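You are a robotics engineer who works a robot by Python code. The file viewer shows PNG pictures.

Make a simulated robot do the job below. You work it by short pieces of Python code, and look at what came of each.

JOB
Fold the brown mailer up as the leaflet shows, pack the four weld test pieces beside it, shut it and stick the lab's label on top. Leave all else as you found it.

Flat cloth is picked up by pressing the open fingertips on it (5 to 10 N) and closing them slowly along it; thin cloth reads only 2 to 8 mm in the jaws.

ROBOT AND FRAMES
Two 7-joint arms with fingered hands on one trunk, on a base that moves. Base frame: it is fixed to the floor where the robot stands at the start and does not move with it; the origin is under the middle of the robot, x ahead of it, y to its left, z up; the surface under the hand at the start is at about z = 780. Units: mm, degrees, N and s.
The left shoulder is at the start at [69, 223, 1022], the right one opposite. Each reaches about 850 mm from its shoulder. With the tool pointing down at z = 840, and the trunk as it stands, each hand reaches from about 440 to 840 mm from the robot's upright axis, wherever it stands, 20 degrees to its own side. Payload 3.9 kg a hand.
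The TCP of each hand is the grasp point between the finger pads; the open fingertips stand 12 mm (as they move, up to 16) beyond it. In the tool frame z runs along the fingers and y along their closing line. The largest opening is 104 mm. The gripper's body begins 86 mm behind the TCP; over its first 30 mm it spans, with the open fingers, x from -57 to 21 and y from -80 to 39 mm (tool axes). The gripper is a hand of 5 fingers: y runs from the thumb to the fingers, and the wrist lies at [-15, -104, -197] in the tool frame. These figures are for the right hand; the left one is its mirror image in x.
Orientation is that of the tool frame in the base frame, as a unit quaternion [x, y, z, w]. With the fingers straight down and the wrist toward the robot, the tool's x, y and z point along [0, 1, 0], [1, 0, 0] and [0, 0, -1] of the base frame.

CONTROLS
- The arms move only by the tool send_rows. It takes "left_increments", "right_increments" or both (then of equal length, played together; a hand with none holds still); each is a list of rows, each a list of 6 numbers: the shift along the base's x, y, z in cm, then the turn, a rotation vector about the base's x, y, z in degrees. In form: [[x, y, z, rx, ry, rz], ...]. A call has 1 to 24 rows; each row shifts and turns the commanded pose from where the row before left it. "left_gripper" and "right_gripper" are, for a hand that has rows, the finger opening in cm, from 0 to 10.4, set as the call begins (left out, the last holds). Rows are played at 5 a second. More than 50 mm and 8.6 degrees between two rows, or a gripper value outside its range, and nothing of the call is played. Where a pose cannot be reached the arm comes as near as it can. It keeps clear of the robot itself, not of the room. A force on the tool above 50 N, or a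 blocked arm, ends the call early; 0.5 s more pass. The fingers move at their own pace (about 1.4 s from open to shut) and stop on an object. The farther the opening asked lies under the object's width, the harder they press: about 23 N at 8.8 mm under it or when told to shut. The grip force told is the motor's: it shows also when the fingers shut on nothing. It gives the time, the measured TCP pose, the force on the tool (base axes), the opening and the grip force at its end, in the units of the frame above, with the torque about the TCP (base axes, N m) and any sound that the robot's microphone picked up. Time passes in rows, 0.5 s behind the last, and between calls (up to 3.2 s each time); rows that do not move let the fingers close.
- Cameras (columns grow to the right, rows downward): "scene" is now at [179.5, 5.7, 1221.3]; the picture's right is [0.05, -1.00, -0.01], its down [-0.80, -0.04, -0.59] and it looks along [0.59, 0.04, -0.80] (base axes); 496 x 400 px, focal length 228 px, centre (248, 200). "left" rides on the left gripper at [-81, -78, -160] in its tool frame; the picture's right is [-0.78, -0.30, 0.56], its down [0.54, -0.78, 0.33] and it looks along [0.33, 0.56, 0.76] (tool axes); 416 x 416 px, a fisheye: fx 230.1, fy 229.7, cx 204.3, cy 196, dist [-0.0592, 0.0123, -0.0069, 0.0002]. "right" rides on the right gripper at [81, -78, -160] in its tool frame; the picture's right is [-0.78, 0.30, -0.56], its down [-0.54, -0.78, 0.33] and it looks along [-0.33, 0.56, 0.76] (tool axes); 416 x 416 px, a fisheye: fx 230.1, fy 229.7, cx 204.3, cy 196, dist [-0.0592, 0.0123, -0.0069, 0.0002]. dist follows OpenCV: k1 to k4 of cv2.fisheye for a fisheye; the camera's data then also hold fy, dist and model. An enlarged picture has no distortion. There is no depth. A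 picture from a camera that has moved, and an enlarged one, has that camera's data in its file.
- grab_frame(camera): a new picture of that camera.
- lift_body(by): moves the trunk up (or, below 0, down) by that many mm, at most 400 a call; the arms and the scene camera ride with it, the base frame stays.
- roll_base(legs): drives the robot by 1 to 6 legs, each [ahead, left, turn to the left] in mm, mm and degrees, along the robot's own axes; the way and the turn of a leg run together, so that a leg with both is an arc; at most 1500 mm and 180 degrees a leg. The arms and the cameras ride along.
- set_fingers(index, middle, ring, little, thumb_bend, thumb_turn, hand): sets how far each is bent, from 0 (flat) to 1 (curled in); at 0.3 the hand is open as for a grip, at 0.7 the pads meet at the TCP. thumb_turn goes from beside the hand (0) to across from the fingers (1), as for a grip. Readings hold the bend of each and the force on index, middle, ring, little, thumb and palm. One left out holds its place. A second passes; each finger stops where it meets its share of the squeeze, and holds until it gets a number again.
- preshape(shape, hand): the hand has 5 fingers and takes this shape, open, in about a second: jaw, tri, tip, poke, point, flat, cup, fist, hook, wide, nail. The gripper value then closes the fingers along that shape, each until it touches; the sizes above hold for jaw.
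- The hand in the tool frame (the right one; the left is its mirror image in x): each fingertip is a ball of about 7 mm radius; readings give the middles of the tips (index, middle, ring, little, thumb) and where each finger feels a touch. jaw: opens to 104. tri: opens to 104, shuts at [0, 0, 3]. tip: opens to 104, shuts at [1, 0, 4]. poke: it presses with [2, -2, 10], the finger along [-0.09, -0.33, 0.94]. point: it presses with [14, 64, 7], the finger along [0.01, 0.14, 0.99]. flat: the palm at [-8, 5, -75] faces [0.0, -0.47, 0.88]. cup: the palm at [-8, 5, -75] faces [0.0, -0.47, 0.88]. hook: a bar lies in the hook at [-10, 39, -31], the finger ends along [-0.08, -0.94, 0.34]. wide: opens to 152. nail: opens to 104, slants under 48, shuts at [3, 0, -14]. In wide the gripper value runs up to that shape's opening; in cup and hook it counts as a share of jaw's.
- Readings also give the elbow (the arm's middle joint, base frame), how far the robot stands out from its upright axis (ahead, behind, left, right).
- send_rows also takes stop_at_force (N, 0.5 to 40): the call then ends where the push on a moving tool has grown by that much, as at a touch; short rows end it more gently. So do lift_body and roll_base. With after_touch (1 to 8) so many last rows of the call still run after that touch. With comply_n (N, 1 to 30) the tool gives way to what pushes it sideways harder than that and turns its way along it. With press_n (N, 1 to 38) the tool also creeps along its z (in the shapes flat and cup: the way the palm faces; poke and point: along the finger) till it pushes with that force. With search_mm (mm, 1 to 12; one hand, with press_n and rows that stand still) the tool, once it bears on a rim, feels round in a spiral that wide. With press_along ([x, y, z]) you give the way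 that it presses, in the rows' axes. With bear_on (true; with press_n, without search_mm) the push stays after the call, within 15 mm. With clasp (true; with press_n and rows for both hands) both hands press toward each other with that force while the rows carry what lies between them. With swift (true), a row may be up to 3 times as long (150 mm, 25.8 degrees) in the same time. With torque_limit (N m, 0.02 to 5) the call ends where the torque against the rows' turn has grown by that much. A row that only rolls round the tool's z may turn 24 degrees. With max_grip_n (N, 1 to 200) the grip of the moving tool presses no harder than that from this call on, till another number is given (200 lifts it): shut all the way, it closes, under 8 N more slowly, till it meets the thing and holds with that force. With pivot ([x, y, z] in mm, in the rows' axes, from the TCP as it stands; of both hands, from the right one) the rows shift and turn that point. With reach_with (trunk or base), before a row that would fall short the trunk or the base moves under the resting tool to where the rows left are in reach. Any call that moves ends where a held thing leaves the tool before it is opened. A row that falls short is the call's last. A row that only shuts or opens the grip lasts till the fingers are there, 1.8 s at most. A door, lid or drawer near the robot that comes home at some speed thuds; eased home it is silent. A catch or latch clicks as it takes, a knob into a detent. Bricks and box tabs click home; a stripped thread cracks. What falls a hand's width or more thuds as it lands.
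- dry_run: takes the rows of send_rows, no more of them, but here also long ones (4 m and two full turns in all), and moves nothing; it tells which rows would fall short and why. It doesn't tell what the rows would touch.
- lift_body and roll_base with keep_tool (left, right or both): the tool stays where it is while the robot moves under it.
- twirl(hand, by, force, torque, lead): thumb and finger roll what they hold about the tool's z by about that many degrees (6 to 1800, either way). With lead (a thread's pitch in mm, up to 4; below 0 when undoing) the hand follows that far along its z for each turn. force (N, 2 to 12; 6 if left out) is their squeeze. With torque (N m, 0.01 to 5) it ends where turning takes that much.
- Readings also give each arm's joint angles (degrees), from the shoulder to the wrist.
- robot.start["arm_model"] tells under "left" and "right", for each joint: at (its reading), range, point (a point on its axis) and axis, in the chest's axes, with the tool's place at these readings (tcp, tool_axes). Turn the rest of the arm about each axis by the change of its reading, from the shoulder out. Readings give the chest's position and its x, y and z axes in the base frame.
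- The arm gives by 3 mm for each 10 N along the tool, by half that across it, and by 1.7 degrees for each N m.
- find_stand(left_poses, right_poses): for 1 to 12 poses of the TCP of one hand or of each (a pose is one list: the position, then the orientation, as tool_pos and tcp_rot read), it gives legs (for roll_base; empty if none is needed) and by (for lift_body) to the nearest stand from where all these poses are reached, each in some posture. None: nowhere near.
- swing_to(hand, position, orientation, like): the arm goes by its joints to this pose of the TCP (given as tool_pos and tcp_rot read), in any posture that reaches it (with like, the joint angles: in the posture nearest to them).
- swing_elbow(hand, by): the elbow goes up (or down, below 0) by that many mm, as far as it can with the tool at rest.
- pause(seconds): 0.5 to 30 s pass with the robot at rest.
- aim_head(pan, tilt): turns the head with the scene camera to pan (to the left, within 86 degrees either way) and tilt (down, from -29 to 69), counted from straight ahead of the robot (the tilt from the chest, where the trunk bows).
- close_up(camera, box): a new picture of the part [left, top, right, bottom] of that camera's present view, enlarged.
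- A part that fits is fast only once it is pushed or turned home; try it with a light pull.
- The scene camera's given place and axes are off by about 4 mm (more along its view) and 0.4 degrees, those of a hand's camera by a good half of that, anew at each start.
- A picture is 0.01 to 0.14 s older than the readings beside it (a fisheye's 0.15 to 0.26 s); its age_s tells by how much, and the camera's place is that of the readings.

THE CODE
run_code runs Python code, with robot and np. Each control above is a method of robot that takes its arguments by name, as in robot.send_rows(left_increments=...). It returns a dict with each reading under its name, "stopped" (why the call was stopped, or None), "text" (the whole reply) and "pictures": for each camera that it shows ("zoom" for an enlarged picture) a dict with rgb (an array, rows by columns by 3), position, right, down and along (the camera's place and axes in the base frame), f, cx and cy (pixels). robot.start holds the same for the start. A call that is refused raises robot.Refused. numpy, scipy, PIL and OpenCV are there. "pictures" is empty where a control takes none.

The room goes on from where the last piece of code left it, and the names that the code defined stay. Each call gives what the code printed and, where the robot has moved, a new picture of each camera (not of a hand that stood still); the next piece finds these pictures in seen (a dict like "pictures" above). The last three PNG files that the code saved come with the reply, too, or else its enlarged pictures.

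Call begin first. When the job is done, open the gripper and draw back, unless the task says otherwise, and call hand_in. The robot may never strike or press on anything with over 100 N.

Request:
begin()

```text
The code runs in /workdir/runs/start0.
clock: 0.0
left_tool_pos: [496.8, 374.1, 962.7]
left_tcp_rot: [0.706, 0.708, -0.001, 0.0]
left_force: [1.0, 0.4, -0.2]
left_ft_torque: [0.03, 0.0, -0.01]
left_finger_gap: 103.5
left_gripper_force: 0.0
left_shape: jaw
left_bend: [0.3, 0.3, 0.3, 0.3, 0.3, 0.97]
left_finger forces: [0.1, 0.0, 0.0, 0.0, 0.0, 0.1]
left_fingertips: [[-5.8, 58.8, 2.3], [11.3, 59.2, 3.8], [28.1, 60.2, 0.8], [43.0, 56.6, -18.9], [0.1, -58.9, 1.4]]
left_joint angles: [65.9, 57.4, -11.2, 111.6, 63.0, -108.1, 25.4]
left_elbow: [228.2, 496.2, 931.3]
right_tool_pos: [461.5, -115.3, 893.3]
right_tcp_rot: [0.707, 0.707, -0.001, -0.001]
right_force: [-0.1, 0.0, 0.3]
right_ft_torque: [-0.01, -0.02, -0.01]
right_finger_gap: 103.8
right_gripper_force: 0.0
right_shape: jaw
right_bend: [0.3, 0.3, 0.3, 0.3, 0.3, 0.97]
right_finger forces: [0.1, 0.0, 0.1, 0.0, 0.0, 0.0]
right_fingertips: [[6.8, 58.4, 2.3], [-11.5, 58.1, 3.9], [-27.2, 59.7, -0.6], [-42.9, 56.8, -18.4], [-0.1, -59.2, 2.3]]
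right_joint angles: [89.4, 37.4, -61.0, 128.9, -123.6, 108.0, -104.1]
right_elbow: [335.4, -409.7, 971.3]
trunk travel left (down, up): [-150.0, 241.0]
robot x, y, heading: [-3.2, 0.0, -0.2]
stands out: [572.0, 432.0, 576.0, 482.0]
chest position: [31.1, 1.1, 1030.1]
chest axes: [[0.9782, -0.0002, -0.2077], [0.0, 1.0, -0.001], [0.2077, 0.0009, 0.9782]]
head pan, tilt: [3.1, 41.5]
at 0 s; pictures: scene, right, left
```

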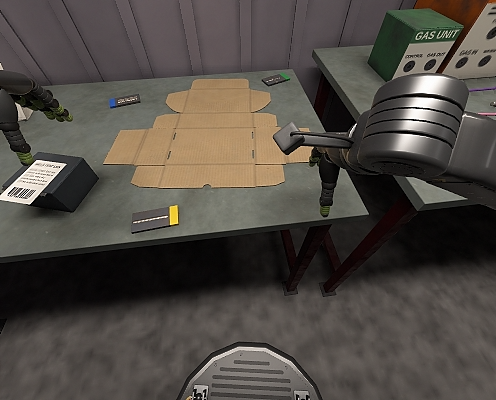

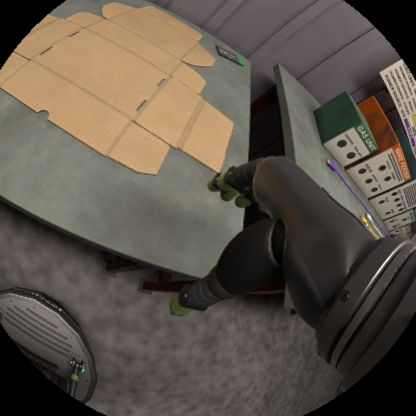

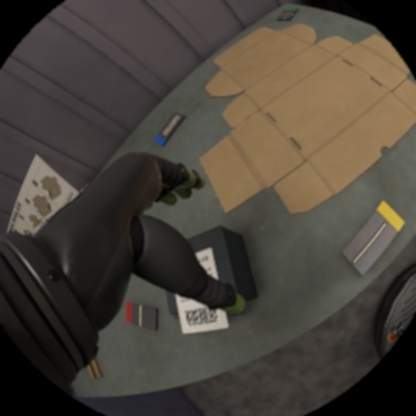

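```python
import numpy as np, cv2, time
from PIL import Image
print(robot.start.keys())
print(robot.start["arm_model"])
for k,v in robot.start['pictures'].items(): print(k,{a:b for a,b in v.items() if a!='rgb'})
r=robot.close_up(camera='scene',box=[90,60,340,210])
def sv(p,n): Image.fromarray(np.array(p['rgb']).astype(np.uint8)).save(n)
print(r['text']); print(r['pictures']['zoom']['rgb'].shape)
sv(r['pictures']['zoom'],'a.png')
r=robot.aim_head(pan=35,tilt=25)
print(r['text'])
r=robot.grab_frame(camera='scene'); sv(r['pictures']['scene'],'b.png')
```

```text
dict_keys(['stopped', 'text', 'clock', 'left_tool_pos', 'left_tcp_rot', 'left_force', 'left_ft_torque', 'left_finger_gap', 'left_gripper_force', 'left_shape', 'left_bend', 'left_finger forces', 'left_fingertips', 'left_joint angles', 'left_elbow', 'right_tool_pos', 'right_tcp_rot', 'right_force', 'right_ft_torque', 'right_finger_gap', 'right_gripper_force', 'right_shape', 'right_bend', 'right_finger forces', 'right_fingertips', 'right_joint angles', 'right_elbow', 'trunk travel left (down, up)', 'robot x, y, heading', 'stands out', 'chest position', 'chest axes', 'head pan, tilt', 'pictures', 'arm_model'])
{'left': {'at': [65.9, 57.42, -11.21, 111.6, 63.0, -108.08, 25.42], 'range': [[-66.0, 170.0], [-23.0, 147.0], [-147.0, 147.0], [2.0, 144.0], [-164.0, 164.0], [-115.0, 115.0], [-172.0, 172.0]], 'point': [[37.8, 152.6, 0.5], [37.8, 222.1, 0.5], [86.1, 304.9, -20.9], [209.9, 496.1, -54.3], [254.9, 471.5, 30.1], [322.5, 387.6, 205.2], [364.1, 387.7, 169.2]], 'axis': [[0.0002, -1.0, -0.0009], [0.4065, -0.0008, 0.9136], [-0.4917, -0.843, 0.2181], [0.6763, -0.5275, -0.5141], [-0.3289, 0.4082, -0.8516], [-0.2803, -0.9033, -0.3248], [-0.7552, -0.0013, 0.6555]], 'slides': [False, False, False, False, False, False, False],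 'tcp': [465.8, 372.9, 34.1], 'tool_axes': [[-0.0012, 1.0, 0.0006], [0.978, 0.0011, 0.2086], [0.2086, 0.0009, -0.978]]}, 'right': {'at': [89.41, 37.42, -61.01, 128.86, -123.63, 108.0, -104.13], 'range': [[-66.0, 170.0], [-23.0, 147.0], [-147.0, 147.0], [2.0, 144.0], [-164.0, 164.0], [-115.0, 115.0], [-172.0, 172.0]], 'point': [[37.9, -154.5, 0.2], [37.9, -224.0, 0.1], [116.0, -283.7, -0.6], [308.8, -409.2, 7.4], [320.0, -320.7, 49.9], [303.3, -131.1, 127.9], [344.8, -131.1, 91.8]], 'axis': [[0.0002, -1.0, -0.0009], [-0.0084, 0.0009, -1.0], [0.7943, -0.6075, -0.0072], [-0.2871, -0.3857, 0.8768], [-0.0814, 0.9219, 0.3789], [-0.6357, 0.2447, -0.7321], [0.7552, 0.0009, -0.6555]], 'slides': [False, False, False, False, False, False, False], 'tcp': [446.6, -115.9, -43.2], 'tool_axes': [[-0.0003, 1.0, 0.0011], [0.978, 0.0001, 0.2086], [0.2086, 0.0011, -0.978]]}}
scene {'position': array([ 179.5,    5.7, 1221.3]), 'right': array([ 0.0525, -0.9986, -0.0102]), 'down': array([-0.8031, -0.0362, -0.5947]), 'along': array([ 0.5935,  0.0394, -0.8039]), 'f': 228.1, 'cx': 248.0, 'cy': 200.0, 'age_s': 0.036}
right {'position': array([ 383.8,  -33.1, 1052.6]), 'right': array([ 0.2965, -0.7744,  0.5589]), 'down': array([-0.776 , -0.5364, -0.3317]), 'along': array([ 0.5566, -0.3354, -0.76  ]), 'f': 230.1, 'cx': 204.3, 'cy': 196.0, 'fy': 229.7, 'dist': array([-0.0592,  0.0123, -0.0069,  0.0002]), 'model': 'fisheye', 'age_s': 0.188}
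left {'position': array([ 419.7,  293.9, 1122.4]), 'right': array([-0.2943, -0.7765, -0.5573]), 'down': array([-0.7775,  0.5336, -0.333 ]), 'along': array([ 0.5559,  0.3352, -0.7607]), 'f': 230.1, 'cx': 204.3, 'cy': 196.0, 'fy': 229.7, 'dist': array([-0.0592,  0.0123, -0.0069,  0.0002]), 'model': 'fisheye', 'age_s': 0.189}
1.98 times; it has an f, cx and cy of its own
(400, 496, 3)
clock: 1.4
left_tool_pos: [496.9, 374.0, 962.9]
left_tcp_rot: [0.706, 0.708, -0.001, 0.0]
left_force: [0.3, -0.3, -0.7]
left_ft_torque: [0.0, -0.01, 0.0]
left_finger_gap: 103.5
left_gripper_force: 0.1
left_shape: jaw
left_bend: [0.3, 0.3, 0.3, 0.3, 0.3, 0.97]
left_finger forces: [0.1, 0.0, 0.1, 0.1, 0.0, 0.0]
left_fingertips: [[-5.8, 58.8, 2.3], [11.3, 59.2, 3.8], [28.1, 60.2, 0.8], [43.0, 56.6, -18.9], [0.1, -58.9, 1.4]]
left_joint angles: [66.0, 57.4, -11.3, 111.5, 63.0, -108.2, 25.4]
left_elbow: [225.1, 496.2, 932.1]
right_tool_pos: [461.5, -115.5, 893.4]
right_tcp_rot: [0.707, 0.707, -0.002, 0.0]
right_force: [0.1, 0.8, 0.2]
right_ft_torque: [0.0, -0.02, 0.01]
right_finger_gap: 103.8
right_gripper_force: 0.1
right_shape: jaw
right_bend: [0.3, 0.3, 0.3, 0.3, 0.3, 0.97]
right_finger forces: [0.0, 0.0, 0.1, 0.0, 0.0, 0.1]
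right_fingertips: [[6.8, 58.4, 2.3], [-11.5, 58.1, 3.9], [-27.2, 59.7, -0.6], [-42.9, 56.8, -18.4], [-0.1, -59.2, 2.3]]
right_joint angles: [89.4, 37.4, -61.0, 128.8, -123.6, 108.0, -104.2]
right_elbow: [335.4, -409.7, 971.3]
trunk travel left (down, up): [-150.0, 241.0]
robot x, y, heading: [-3.2, 0.0, -0.2]
stands out: [573.0, 432.0, 576.0, 482.0]
chest position: [31.1, 1.1, 1030.1]
chest axes: [[0.9782, -0.0002, -0.2077], [0.0, 1.0, -0.001], [0.2077, 0.001, 0.9782]]
head pan, tilt: [35.0, 24.9]
at 1 s; pictures: scene, a.png, b.png
```

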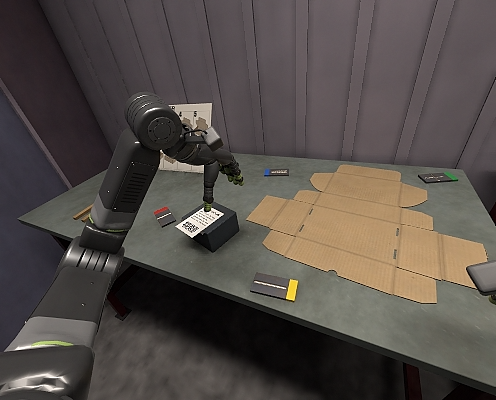

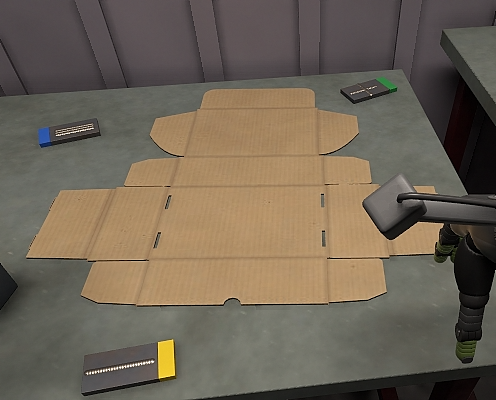

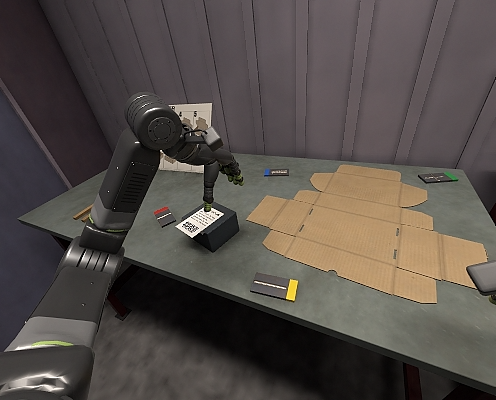

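```python
from scipy.spatial.transform import Rotation as Rot
import math
S={}
def upd(r):
    for k,v in r.items():
        if k not in('pictures','text'): S[k]=v
    return r
upd(r); upd(robot.pause(seconds=0.5))
def pos(h): return np.array(S[h+'_tool_pos'],float)
def rot(h): return Rot.from_quat(S[h+'_tcp_rot'])
def brief(r=None,hs=('left','right')):
    if r is not None and r.get('stopped'): print('STOPPED:',r['stopped'])
    if r is not None:
        for l in r['text'].split('\n'):
            if not any(l.startswith(p) for p in ('left_','right_','trunk travel','robot x','stands out','chest ','head pan','clock')): print('  |',l)
    for h in hs:
        m=rot(h).as_matrix()
        print(h,'pos',pos(h).round(1),'x',m[:,0].round(2),'y',m[:,1].round(2),'z',m[:,2].round(2),'F',S[h+'_force'],'gap',S[h+'_finger_gap'],'gf',S[h+'_gripper_force'],'ff',S[h+'_finger forces'], 'J',S[h+'_joint angles'])
def send(**k):
    r=upd(robot.send_rows(**k)); return r
def rows_to(p0,R0,p1,R1,step=40,astep=8,n=None):
    d=np.array(p1,float)-p0; rv=(R1*R0.inv()).as_rotvec()*180/np.pi
    if n is None: n=max(1,int(math.ceil(max(np.linalg.norm(d)/step,np.linalg.norm(rv)/astep))))
    return [list(np.r_[d/10/n,rv/n])]*n
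def move(h,p=None,R=None,step=40,astep=8,g=None,v=True,**k):
    p0=pos(h);R0=rot(h)
    if p is None:p=p0
    if R is None:R=R0
    rows=rows_to(p0,R0,p,R,step,astep)
    while rows:
        kk={h+'_increments':[[float(x) for x in q] for q in rows[:24]]}
        if g is not None: kk[h+'_gripper']=g
        r=send(**kk,**k); rows=rows[24:]
        if r.get('stopped'): break
    if v: brief(r,(h,))
    return r
r=move('left',pos('left')+[-60,-200,20]); 
print(r['text'])
r=robot.grab_frame(camera='scene'); sv(r['pictures']['scene'],'b.png')
r=robot.close_up(camera='scene',box=[140,95,230,175]); sv(r['pictures']['zoom'],'a.png')
```

```text
| left joints allow a turn about the tool's z of: [220.0, -130.0]
left pos [435.6 173.8 983.8] x [-0.  1. -0.] y [ 1.  0. -0.] z [-0. -0. -1.] F [-0.4, 0.5, -0.9] gap 103.5 gf 0.0 ff [0.1, 0.1, 0.1, 0.1, 0.1, 0.0] J [102.7, 47.3, -54.3, 129.0, 75.5, -110.1, 71.7]
clock: 4.2
left_tool_pos: [435.6, 173.8, 983.8]
left_tcp_rot: [0.706, 0.708, -0.001, 0.0]
left_force: [-0.4, 0.5, -0.9]
left_ft_torque: [0.02, 0.02, -0.02]
left_finger_gap: 103.5
left_gripper_force: 0.0
left_shape: jaw
left_bend: [0.3, 0.3, 0.3, 0.3, 0.3, 0.97]
left_finger forces: [0.1, 0.1, 0.1, 0.1, 0.1, 0.0]
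left_fingertips: [[-5.8, 58.8, 2.3], [11.3, 59.2, 3.8], [28.1, 60.2, 0.8], [43.0, 56.6, -18.9], [0.1, -58.9, 1.4]]
left_joint angles: [102.7, 47.3, -54.3, 129.0, 75.5, -110.1, 71.7]
left_elbow: [301.5, 451.5, 1035.7]
right_tool_pos: [460.8, -114.5, 893.4]
right_tcp_rot: [0.707, 0.707, -0.002, 0.0]
right_force: [0.4, 0.2, 0.0]
right_ft_torque: [-0.02, -0.02, -0.01]
right_finger_gap: 103.8
right_gripper_force: 0.0
right_shape: jaw
right_bend: [0.3, 0.3, 0.3, 0.3, 0.3, 0.97]
right_finger forces: [0.0, 0.0, 0.0, 0.1, 0.0, 0.0]
right_fingertips: [[6.8, 58.4, 2.3], [-11.5, 58.1, 3.9], [-27.2, 59.7, -0.6], [-42.9, 56.8, -18.4], [-0.1, -59.2, 2.3]]
right_joint angles: [89.3, 37.5, -61.1, 128.8, -123.7, 107.9, -104.2]
right_elbow: [335.8, -409.1, 974.0]
left joints allow a turn about the tool's z of: [220.0, -130.0]
trunk travel left (down, up): [-150.0, 241.0]
robot x, y, heading: [-3.2, 0.0, -0.2]
stands out: [537.0, 431.0, 529.0, 483.0]
chest position: [31.3, 0.8, 1029.3]
chest axes: [[0.9785, -0.0001, -0.2065], [0.0, 1.0, -0.0003], [0.2065, 0.0003, 0.9785]]
head pan, tilt: [35.0, 24.9]
at 4 s; pictures: scene, left, b.png, a.png
```

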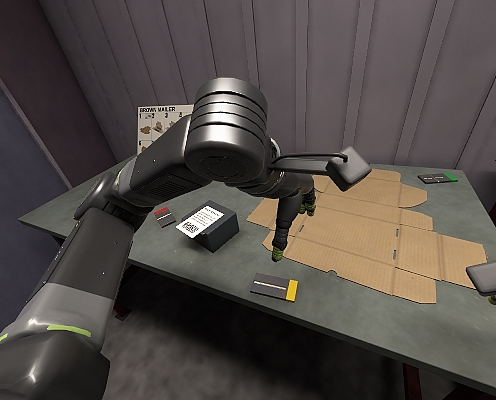

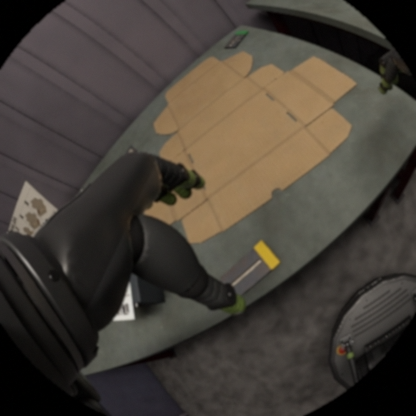

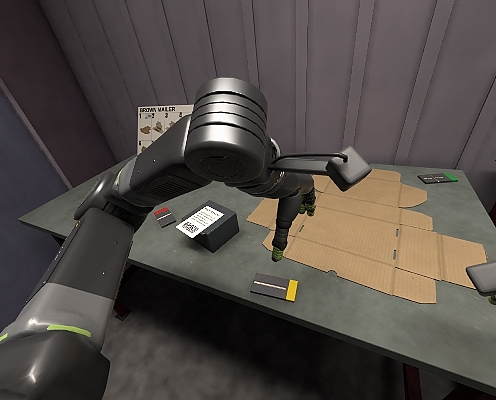

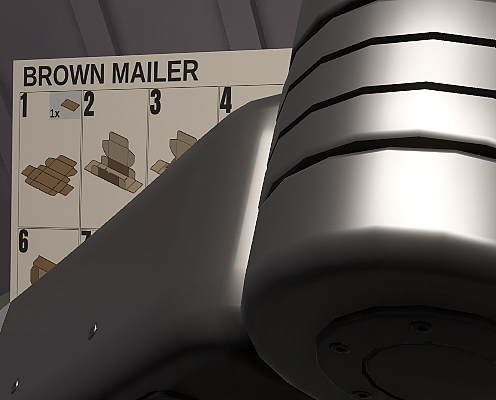

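```python
r=move('left',[380,400,980],v=False)
r=move('left',[250,620,960]); 
r=robot.grab_frame(camera='scene'); sv(r['pictures']['scene'],'b.png')
r=robot.close_up(camera='scene',box=[135,98,225,175]); sv(r['pictures']['zoom'],'a.png')
```

```text
| left joints allow a turn about the tool's z of: [70.0, -220.0]
left pos [249.2 617.8 959.3] x [-0.  1. -0.] y [ 1. -0. -0.] z [-0. -0. -1.] F [0.1, 0.4, -1.0] gap 103.5 gf 0.0 ff [0.0, 0.0, 0.0, 0.0, 0.0, 0.0] J [106.2, 122.9, -66.3, 99.9, 106.1, -82.9, -20.3]
at 8 s; pictures: scene, left, b.png, a.png
```

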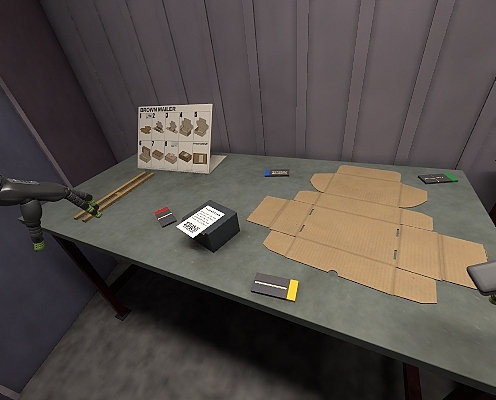

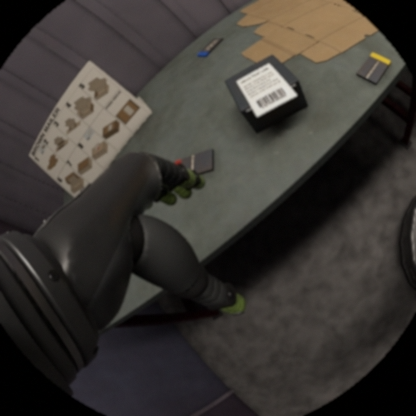

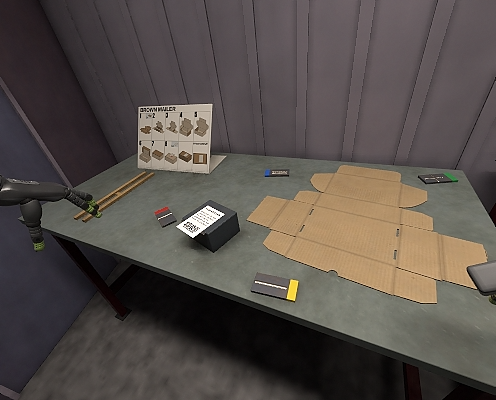

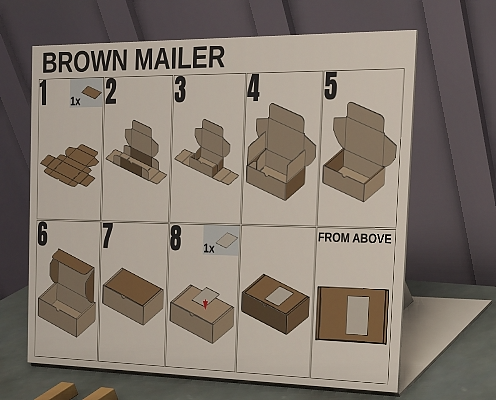

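```python
def ray(c,u,v):
    if c.get('model')=='fisheye':
        K=np.array([[c['f'],0,c['cx']],[0,c['fy'],c['cy']],[0,0,1.]])
        q=cv2.fisheye.undistortPoints(np.array([[[u,v]]],float),K,np.array(c['dist'],float))[0,0]
        x,y=q
    else:
        x=(u-c['cx'])/c['f'];y=(v-c['cy'])/c.get('fy',c['f'])
    d=x*np.array(c['right'])+y*np.array(c['down'])+np.array(c['along'])
    return np.array(c['position'],float),d/np.linalg.norm(d)
def onz(c,u,v,z=780):
    o,d=ray(c,u,v); return o+d*(z-o[2])/d[2]
def onplane(c,u,v,ax,val):
    o,d=ray(c,u,v); return o+d*(val-o[ax])/d[ax]
def proj(c,P):
    P=np.atleast_2d(np.array(P,float))-np.array(c['position'])
    q=np.c_[P@np.array(c['right']),P@np.array(c['down']),P@np.array(c['along'])]
    if c.get('model')=='fisheye':
        rr=np.hypot(q[:,0],q[:,1]); th=np.arctan2(rr,q[:,2]); k=c['dist']
        td=th*(1+k[0]*th**2+k[1]*th**4+k[2]*th**6+k[3]*th**8)
        return np.c_[c['cx']+c['f']*td*q[:,0]/rr,c['cy']+c['fy']*td*q[:,1]/rr]
    return np.c_[c['cx']+c['f']*q[:,0]/q[:,2],c['cy']+c.get('fy',c['f'])*q[:,1]/q[:,2]]
def tri(*obs):
    A=np.zeros((3,3));b=np.zeros(3);rs=[]
    for c,u,v in obs:
        o,d=ray(c,u,v);M=np.eye(3)-np.outer(d,d);A+=M;b+=M@o;rs.append((o,M))
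    P=np.linalg.solve(A,b); return P.round(1),[round(float(np.linalg.norm(M@(P-o))),1) for o,M in rs]
def grab(cam): return robot.grab_frame(camera=cam)['pictures'][cam]
def zoom(cam,box): return robot.close_up(camera=cam,box=[float(b) for b in box])['pictures']['zoom']
def sv(p,n,s=1):
    im=Image.fromarray(np.array(p['rgb']).astype(np.uint8))
    if s!=1: im=im.resize((int(im.width*s),int(im.height*s)),Image.LANCZOS)
    im.save(n)
c=grab('scene')
for n,(u,v) in dict(leafL=(138,168),leafR=(209,174),red=(164,216),blue=(276,173),green=(437,178),yel=(274,286),block=(214,251),tabcorner=(18,219),tabfar=(463,170)).items(): print(n,onz(c,u,v).round())
print(c['position'])
```

```text
leafL [ 701. 1181.  780.]
leafR [801. 767. 780.]
red [496. 705. 780.]
blue [923. 489. 780.]
green [1104.  -55.  780.]
yel [443. 232. 780.]
block [457. 432. 780.]
tabcorner [ 203. 1259.  780.]
tabfar [1197. -128.  780.]
[ 174.2   55.4 1249.4]
at 8 s; pictures: none, as the robot has not moved
```

```python
CAM={'left':dict(p=np.array([-81,-78,-160.]),r=np.array([-0.78,-0.30,0.56]),d=np.array([0.54,-0.78,0.33]),a=np.array([0.33,0.56,0.76])),
     'right':dict(p=np.array([81,-78,-160.]),r=np.array([-0.78,0.30,-0.56]),d=np.array([-0.54,-0.78,0.33]),a=np.array([-0.33,0.56,0.76]))}
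def unit(v): v=np.array(v,float); return v/np.linalg.norm(v)
R_down=Rot.from_matrix(np.array([[0,1,0],[1,0,0],[0,0,-1.]]).T)
def Rw(ax,deg): return Rot.from_rotvec(unit(ax)*np.radians(deg))
def dry(h,p,R,p0=None,R0=None):
    if p0 is None: p0=pos(h);R0=rot(h)
    rows=rows_to(p0,R0,p,R,n=6)
    return robot.dry_run(**{h+'_increments':[[float(x) for x in q] for q in rows]})
R=Rw([0,0,1],55)*Rw([0,1,0],-35)*R_down
print(R.as_matrix().round(2), R.apply(CAM['left']['a']))
p=np.array([520,840,1000.])
print(p+R.apply(CAM['left']['p']))
print(dry('left',p,R)['text'])
```

```text
[[-0.82  0.47  0.33]
 [ 0.57  0.67  0.47]
 [-0.    0.57 -0.82]] [ 0.2428261   0.92212906 -0.30135275]
[ 497.06491484  666.0261134  1086.32536505]
every row is in reach
left fingertips at the last pose, as now bent (base frame): [[553.0, 878.0, 1031.0], [540.0, 889.0, 1031.0], [525.0, 897.0, 1035.0], [505.0, 895.0, 1048.0], [493.0, 803.0, 964.0]]
at 8 s; pictures: scene
```

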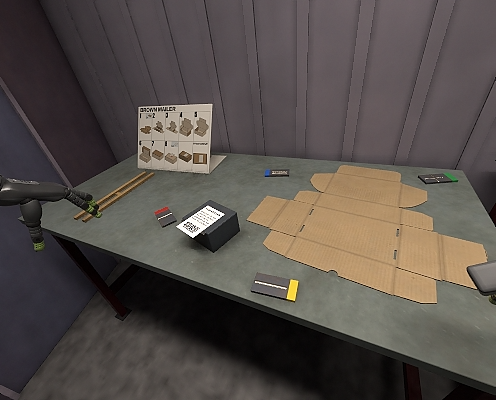

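```python
R=Rw([0,0,1],55)*Rw([0,1,0],-10)*R_down
move('left',[490,810,940],R)
c=grab('left'); sv(c,'b.png',2)
```

```text
| left joints allow a turn about the tool's z of: [30.0, -50.0]
left pos [492.3 811.9 940.3] x [-0.82  0.57 -0.01] y [0.56 0.81 0.18] z [ 0.1   0.14 -0.98] F [-0.3, 0.6, 0.5] gap 103.5 gf 0.1 ff [0.0, 0.1, 0.1, 0.1, 0.0, 0.0] J [99.7, 75.9, -62.3, 46.9, 53.1, -64.5, 24.4]
at 11 s; pictures: scene, left, b.png
```

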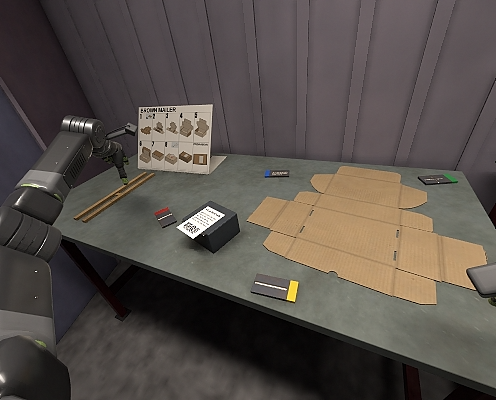

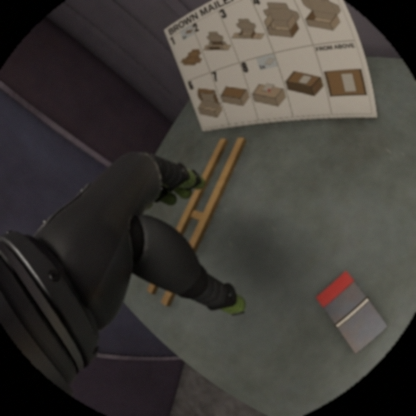

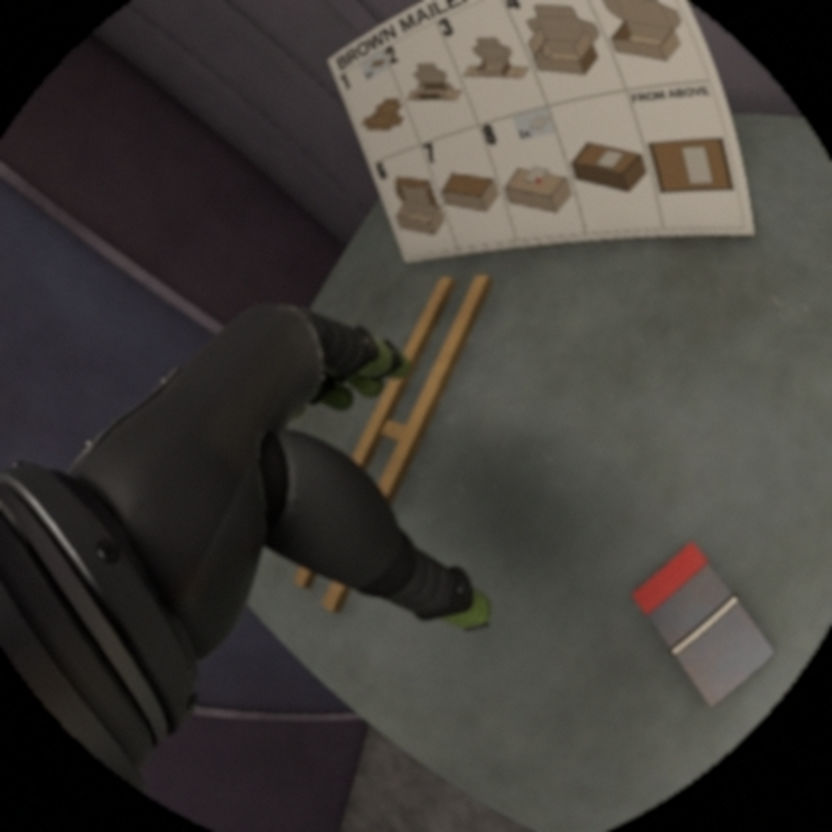

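```python
R=Rw([0,0,1],55)*Rw([0,1,0],-28)*R_down
move('left',[540,850,965],R)
c=grab('left'); sv(c,'b.png',2)
```

```text
| left joints allow a turn about the tool's z of: [20.0, -50.0]
left pos [538.1 849.6 965.3] x [-0.82  0.57  0.01] y [0.5  0.72 0.47] z [ 0.26  0.39 -0.88] F [-0.1, 0.2, -0.8] gap 103.5 gf 0.0 ff [0.1, 0.0, 0.0, 0.1, 0.0, 0.0] J [96.5, 73.3, -62.6, 44.0, 41.8, -45.2, 32.6]
at 13 s; pictures: scene, left, b.png
```

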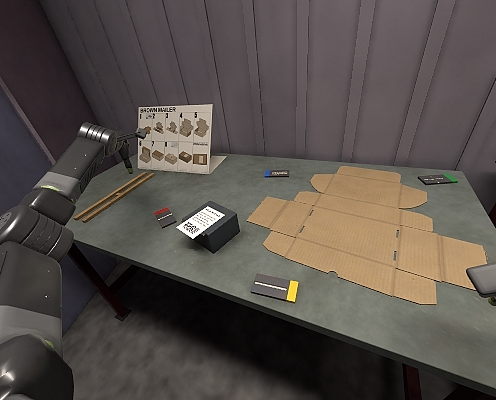

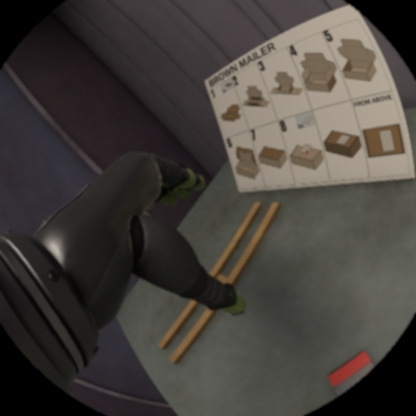

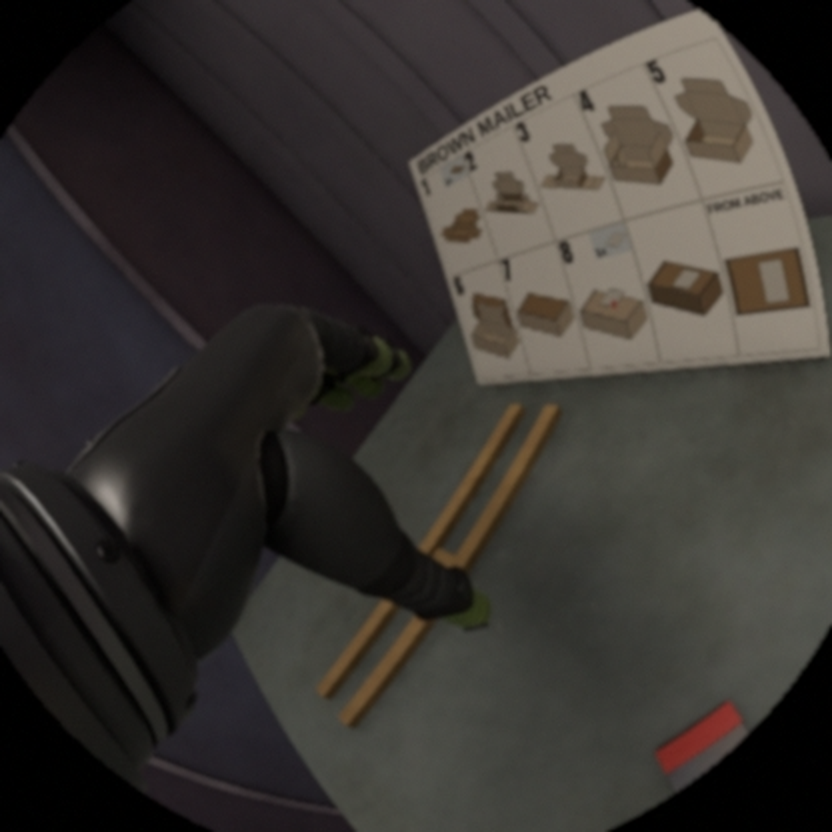

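```python
def mont(ps,n,s=1,cols=None):
    ims=[np.array(p['rgb'] if isinstance(p,dict) else p).astype(np.uint8) for p in ps]
    H=max(i.shape[0] for i in ims);W=max(i.shape[1] for i in ims)
    ims=[np.pad(i,((0,H-i.shape[0]),(0,W-i.shape[1]),(0,0))) for i in ims]
    cols=cols or len(ims)
    while len(ims)%cols: ims.append(np.zeros_like(ims[0]))
    im=np.vstack([np.hstack(ims[i:i+cols]) for i in range(0,len(ims),cols)])
    sv({'rgb':im},n,s)
mont([zoom('left',[215,70,275,130]),zoom('left',[255,55,315,115])],'a.png',1.7)
mont([zoom('left',[288,40,352,104]),zoom('left',[325,25,392,92])],'b.png',1.7)
mont([zoom('left',[228,128,292,192]),zoom('left',[280,115,344,179]),zoom('left',[315,110,379,174]),zoom('left',[350,105,414,169])],'c.png',1.4,2)
```

```text
at 13 s; pictures: a.png, b.png, c.png
```

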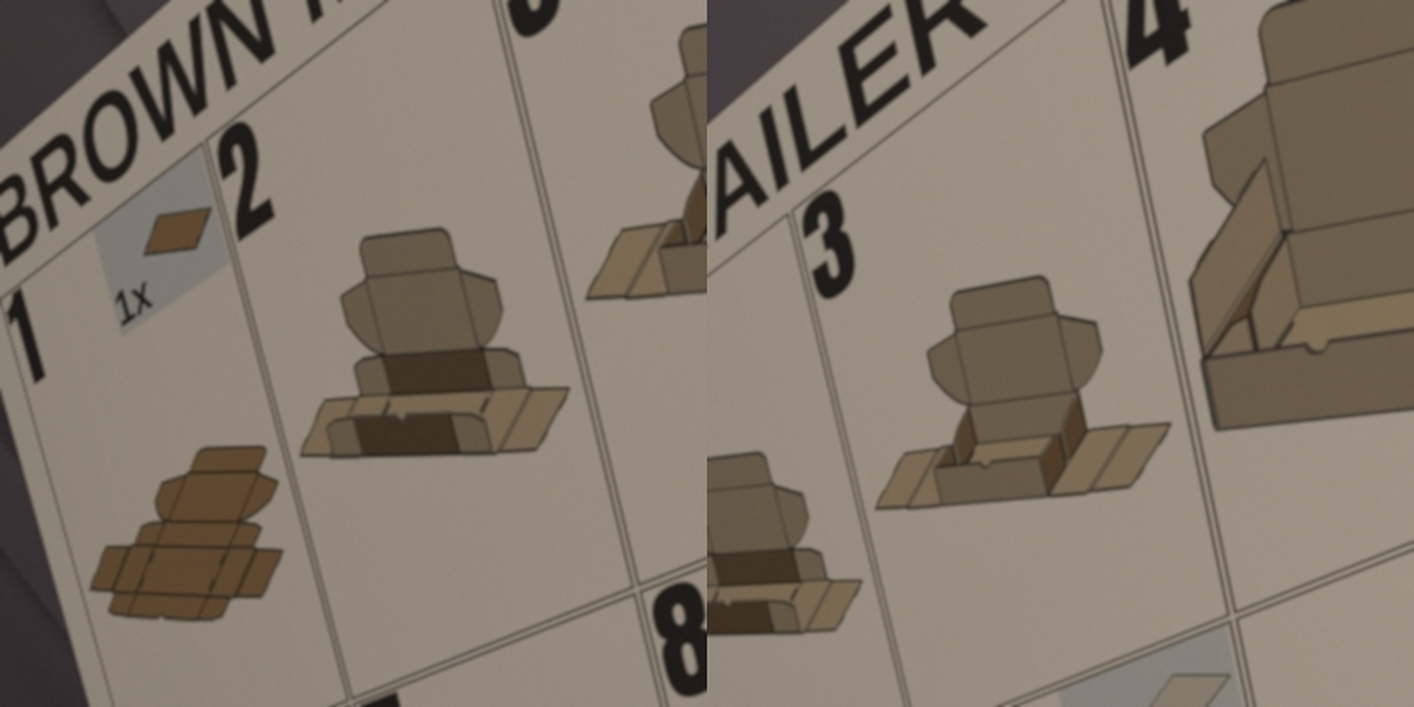

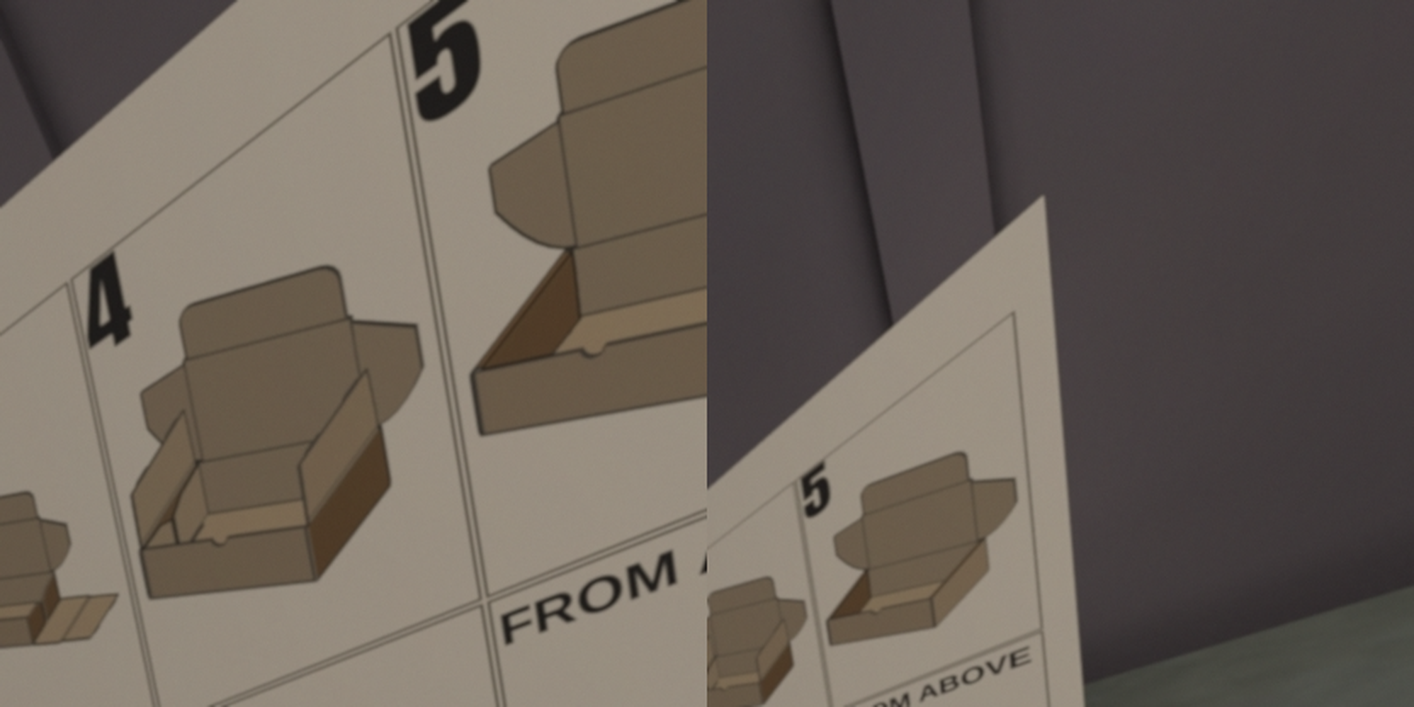

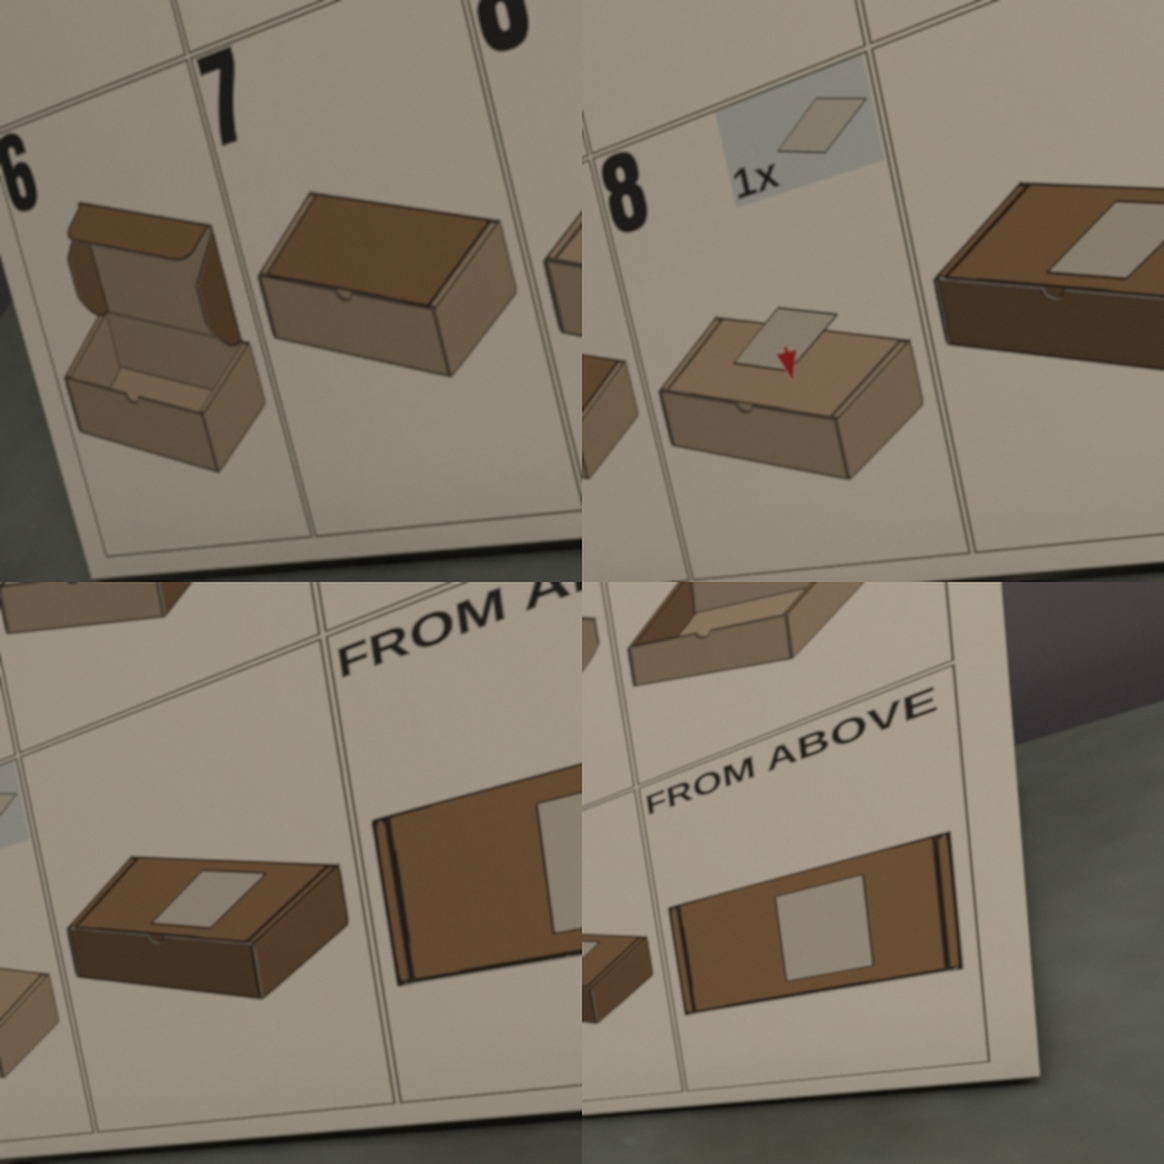

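```python
cl=grab('left'); cs=grab('scene')
mont([zoom('left',[140,190,320,370]),zoom('scene',[65,155,165,235])],'a.png',1.5)
mont([zoom('scene',[165,190,245,255]),zoom('scene',[135,190,195,238])],'b.png',1.5)
z1=zoom('scene',[135,98,225,175]);sv(z1,'c.png',2)
print(tri((cl,258,202),(cs,146,172)),tri((cl,276,203),(cs,153,174)),tri((cl,162,347),(cs,74,217)),tri((cl,174,361),(cs,82,221)))
print(tri((cl,239,192),(cs,138,168)),tri((cl,414,177),(cs,209,174)))
```

```text
(array([ 676.2, 1052.9,  798.5]), [5.6, 5.6]) (array([ 683. , 1006.2,  795.6]), [7.2, 7.2]) (array([ 325.6, 1002.8,  790.1]), [8.6, 8.6]) (array([331.7, 957.2, 784.4]), [8.0, 8.0])
(array([ 698.7, 1160.3,  787.3]), [6.5, 6.5]) (array([784.8, 745.4, 798.3]), [2.6, 2.6])
at 13 s; pictures: a.png, b.png, c.png
```

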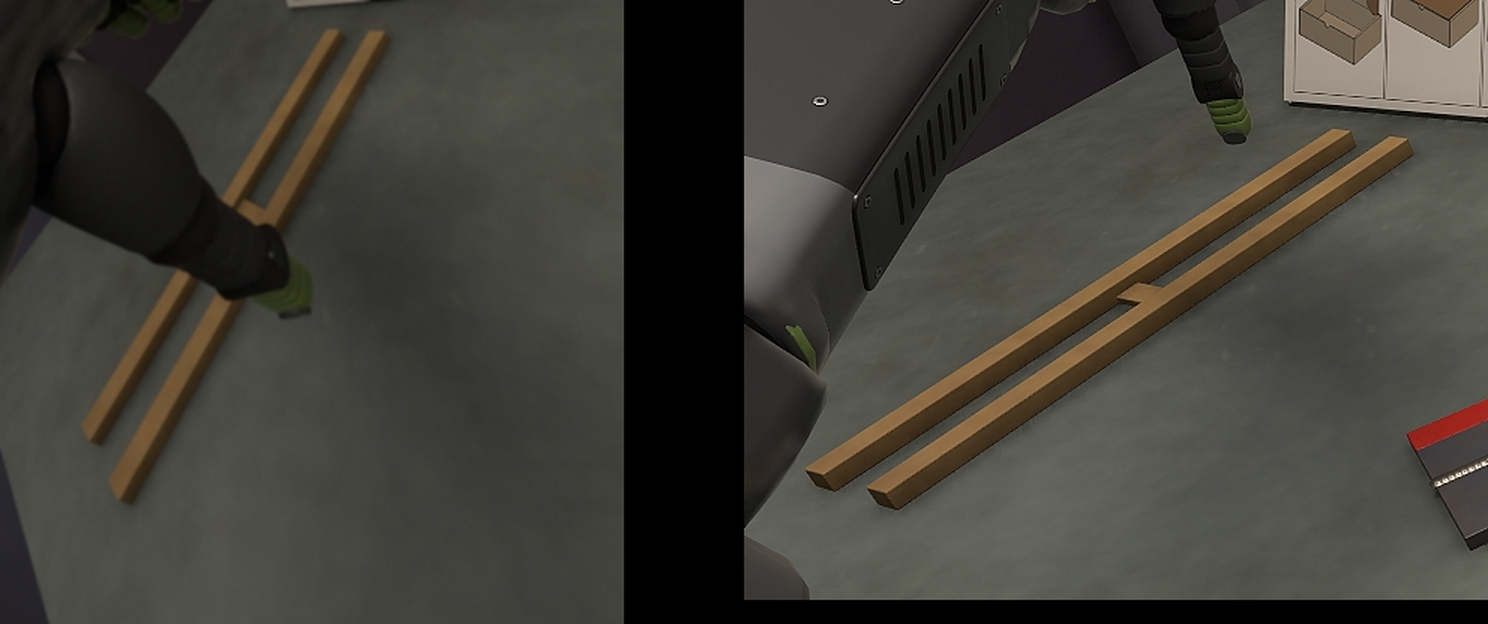

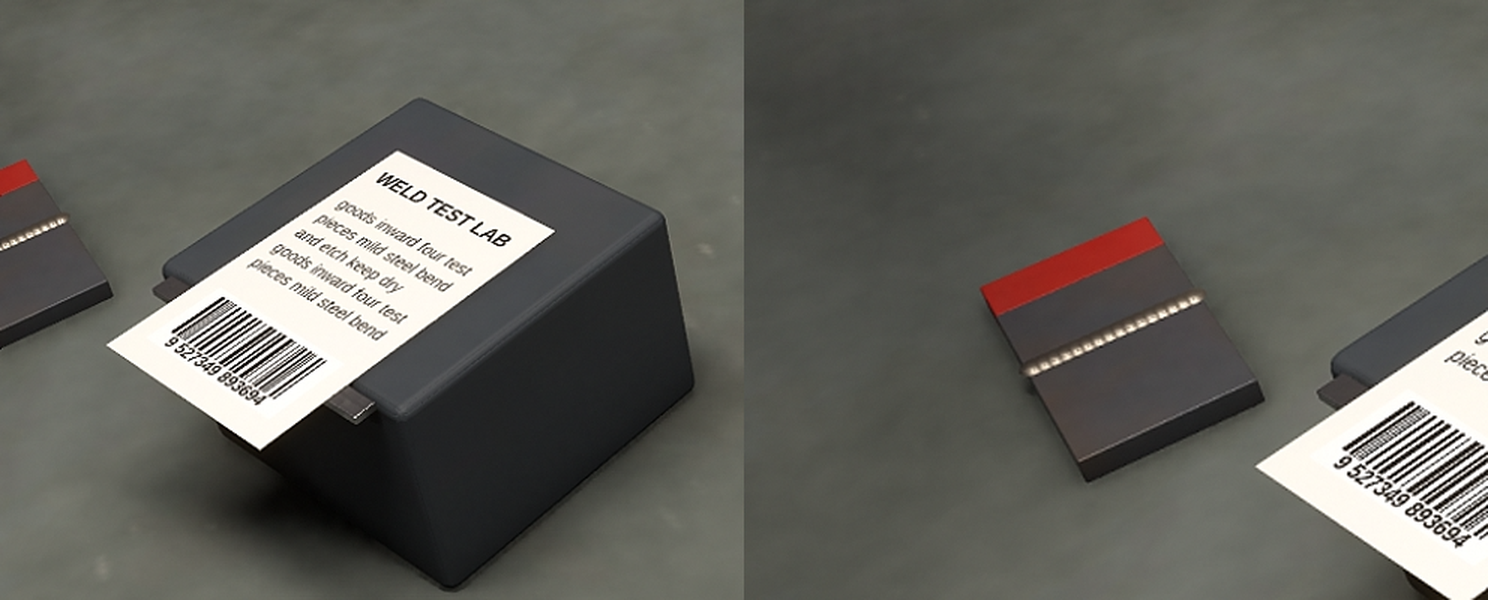

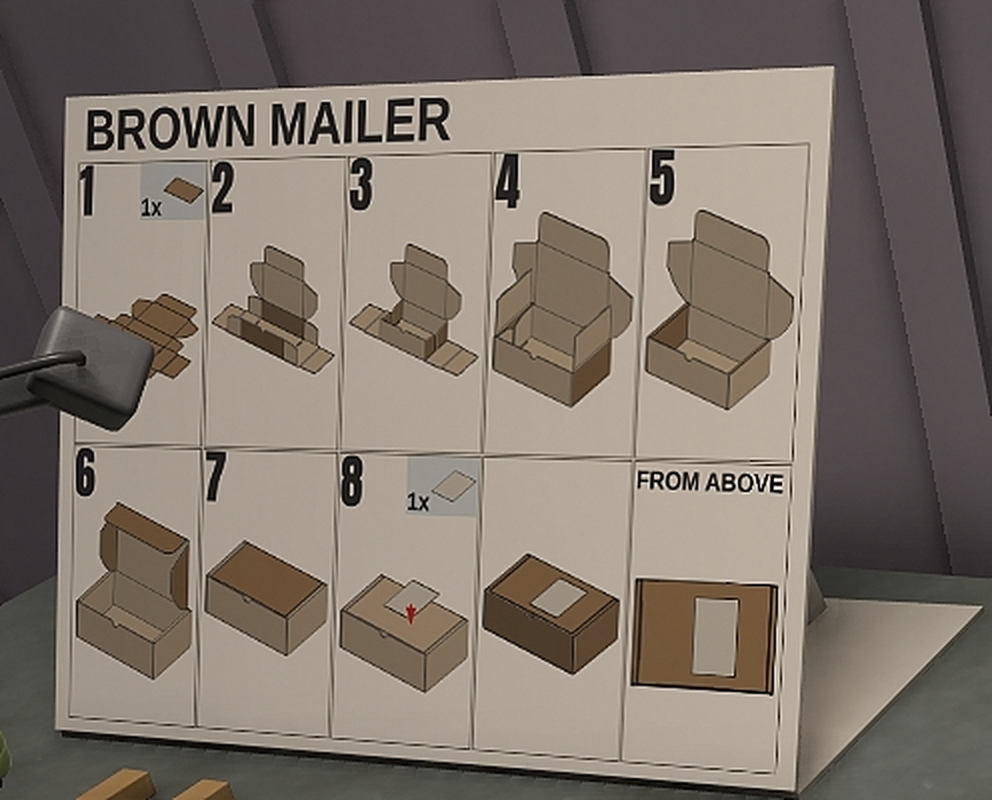

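```python
move('left',[420,620,980],R_down)
move('right',[430,-330,960],R_down)
upd(robot.aim_head(pan=10,tilt=35))
def ortho(cs,xr,yr,z,s=2,grid=50,name=None):
    xs=np.arange(xr[1],xr[0],-1/s); ys=np.arange(yr[1],yr[0],-1/s)
    X,Y=np.meshgrid(xs,ys,indexing='ij'); P=np.c_[X.ravel(),Y.ravel(),np.full(X.size,z)]
    out=np.zeros(X.shape+(3,),np.uint8); best=np.zeros(X.shape)
    if isinstance(cs,dict): cs=[cs]
    for c in cs:
        uv=proj(c,P).astype(np.float32); im=np.array(c['rgb']).astype(np.uint8)
        U=uv[:,0].reshape(X.shape);V=uv[:,1].reshape(X.shape)
        w=cv2.remap(im,U-0.5*0,V-0.5*0,cv2.INTER_CUBIC)
        m=np.minimum(np.minimum(U,im.shape[1]-1-U),np.minimum(V,im.shape[0]-1-V))
        sc=np.where(m>0,c['f']+m,0); k=sc>best; out[k]=w[k]; best[k]=sc[k]
    if grid:
        o2=out.copy()
        for x in range(int(math.ceil(xr[0]/grid))*grid,int(xr[1])+1,grid):
            i=int(round((xr[1]-x)*s)); cv2.line(o2,(0,i),(out.shape[1],i),(0,255,255),1)
        for y in range(int(math.ceil(yr[0]/grid))*grid,int(yr[1])+1,grid):
            j=int(round((yr[1]-y)*s)); cv2.line(o2,(j,0),(j,out.shape[0]),(0,255,255),1)
        out=cv2.addWeighted(out,0.78,o2,0.22,0)
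        for x in range(int(math.ceil(xr[0]/grid))*grid,int(xr[1])+1,grid):
            i=int(round((xr[1]-x)*s)); cv2.putText(out,str(x),(2,i-2),0,0.4,(255,255,0),1)
        for y in range(int(math.ceil(yr[0]/grid))*grid,int(yr[1])+1,grid):
            j=int(round((yr[1]-y)*s)); cv2.putText(out,str(y),(j+2,12),0,0.4,(255,255,0),1)
    if name: Image.fromarray(out).save(name)
    return out
cs=grab('scene')
zs=[zoom('scene',[u,v,u+124,v+100]) for u in (90,190,290) for v in (85,165)]
ortho([cs]+zs,(350,1200),(-250,600),780,1.5,name='a.png')
print({k:v for k,v in zs[0].items() if k!='rgb'})
```

```text
| left joints allow a turn about the tool's z of: [60.0, -80.0]
left pos [419.8 623.4 978.7] x [0. 1. 0.] y [ 1.  0. -0.] z [-0.  0. -1.] F [-0.1, 0.1, -0.6] gap 103.5 gf 0.1 ff [0.0, 0.0, 0.0, 0.1, 0.0, 0.0] J [95.4, 94.3, -53.9, 81.1, 94.0, -83.3, -12.6]
  | right joints allow a turn about the tool's z of: [280.0, -30.0]
right pos [ 429.3 -329.7  960.8] x [-0.  1.  0.] y [1.   0.   0.01] z [ 0.01  0.   -1.  ] F [0.6, -0.2, 0.8] gap 103.8 gf 0.0 ff [0.0, 0.0, 0.1, 0.0, 0.0, 0.0] J [93.3, 81.2, -50.7, 127.9, -98.5, 88.7, -135.5]
{'position': array([ 182.4,   16.3, 1231.3]), 'right': array([ 0.1693, -0.9849, -0.0348]), 'down': array([-0.7204, -0.0996, -0.6864]), 'along': array([ 0.6726,  0.1413, -0.7264]), 'f': 912.3, 'cx': 632.0, 'cy': 460.0, 'age_s': 0.026}
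at 18 s; pictures: scene, right, left, a.png
```

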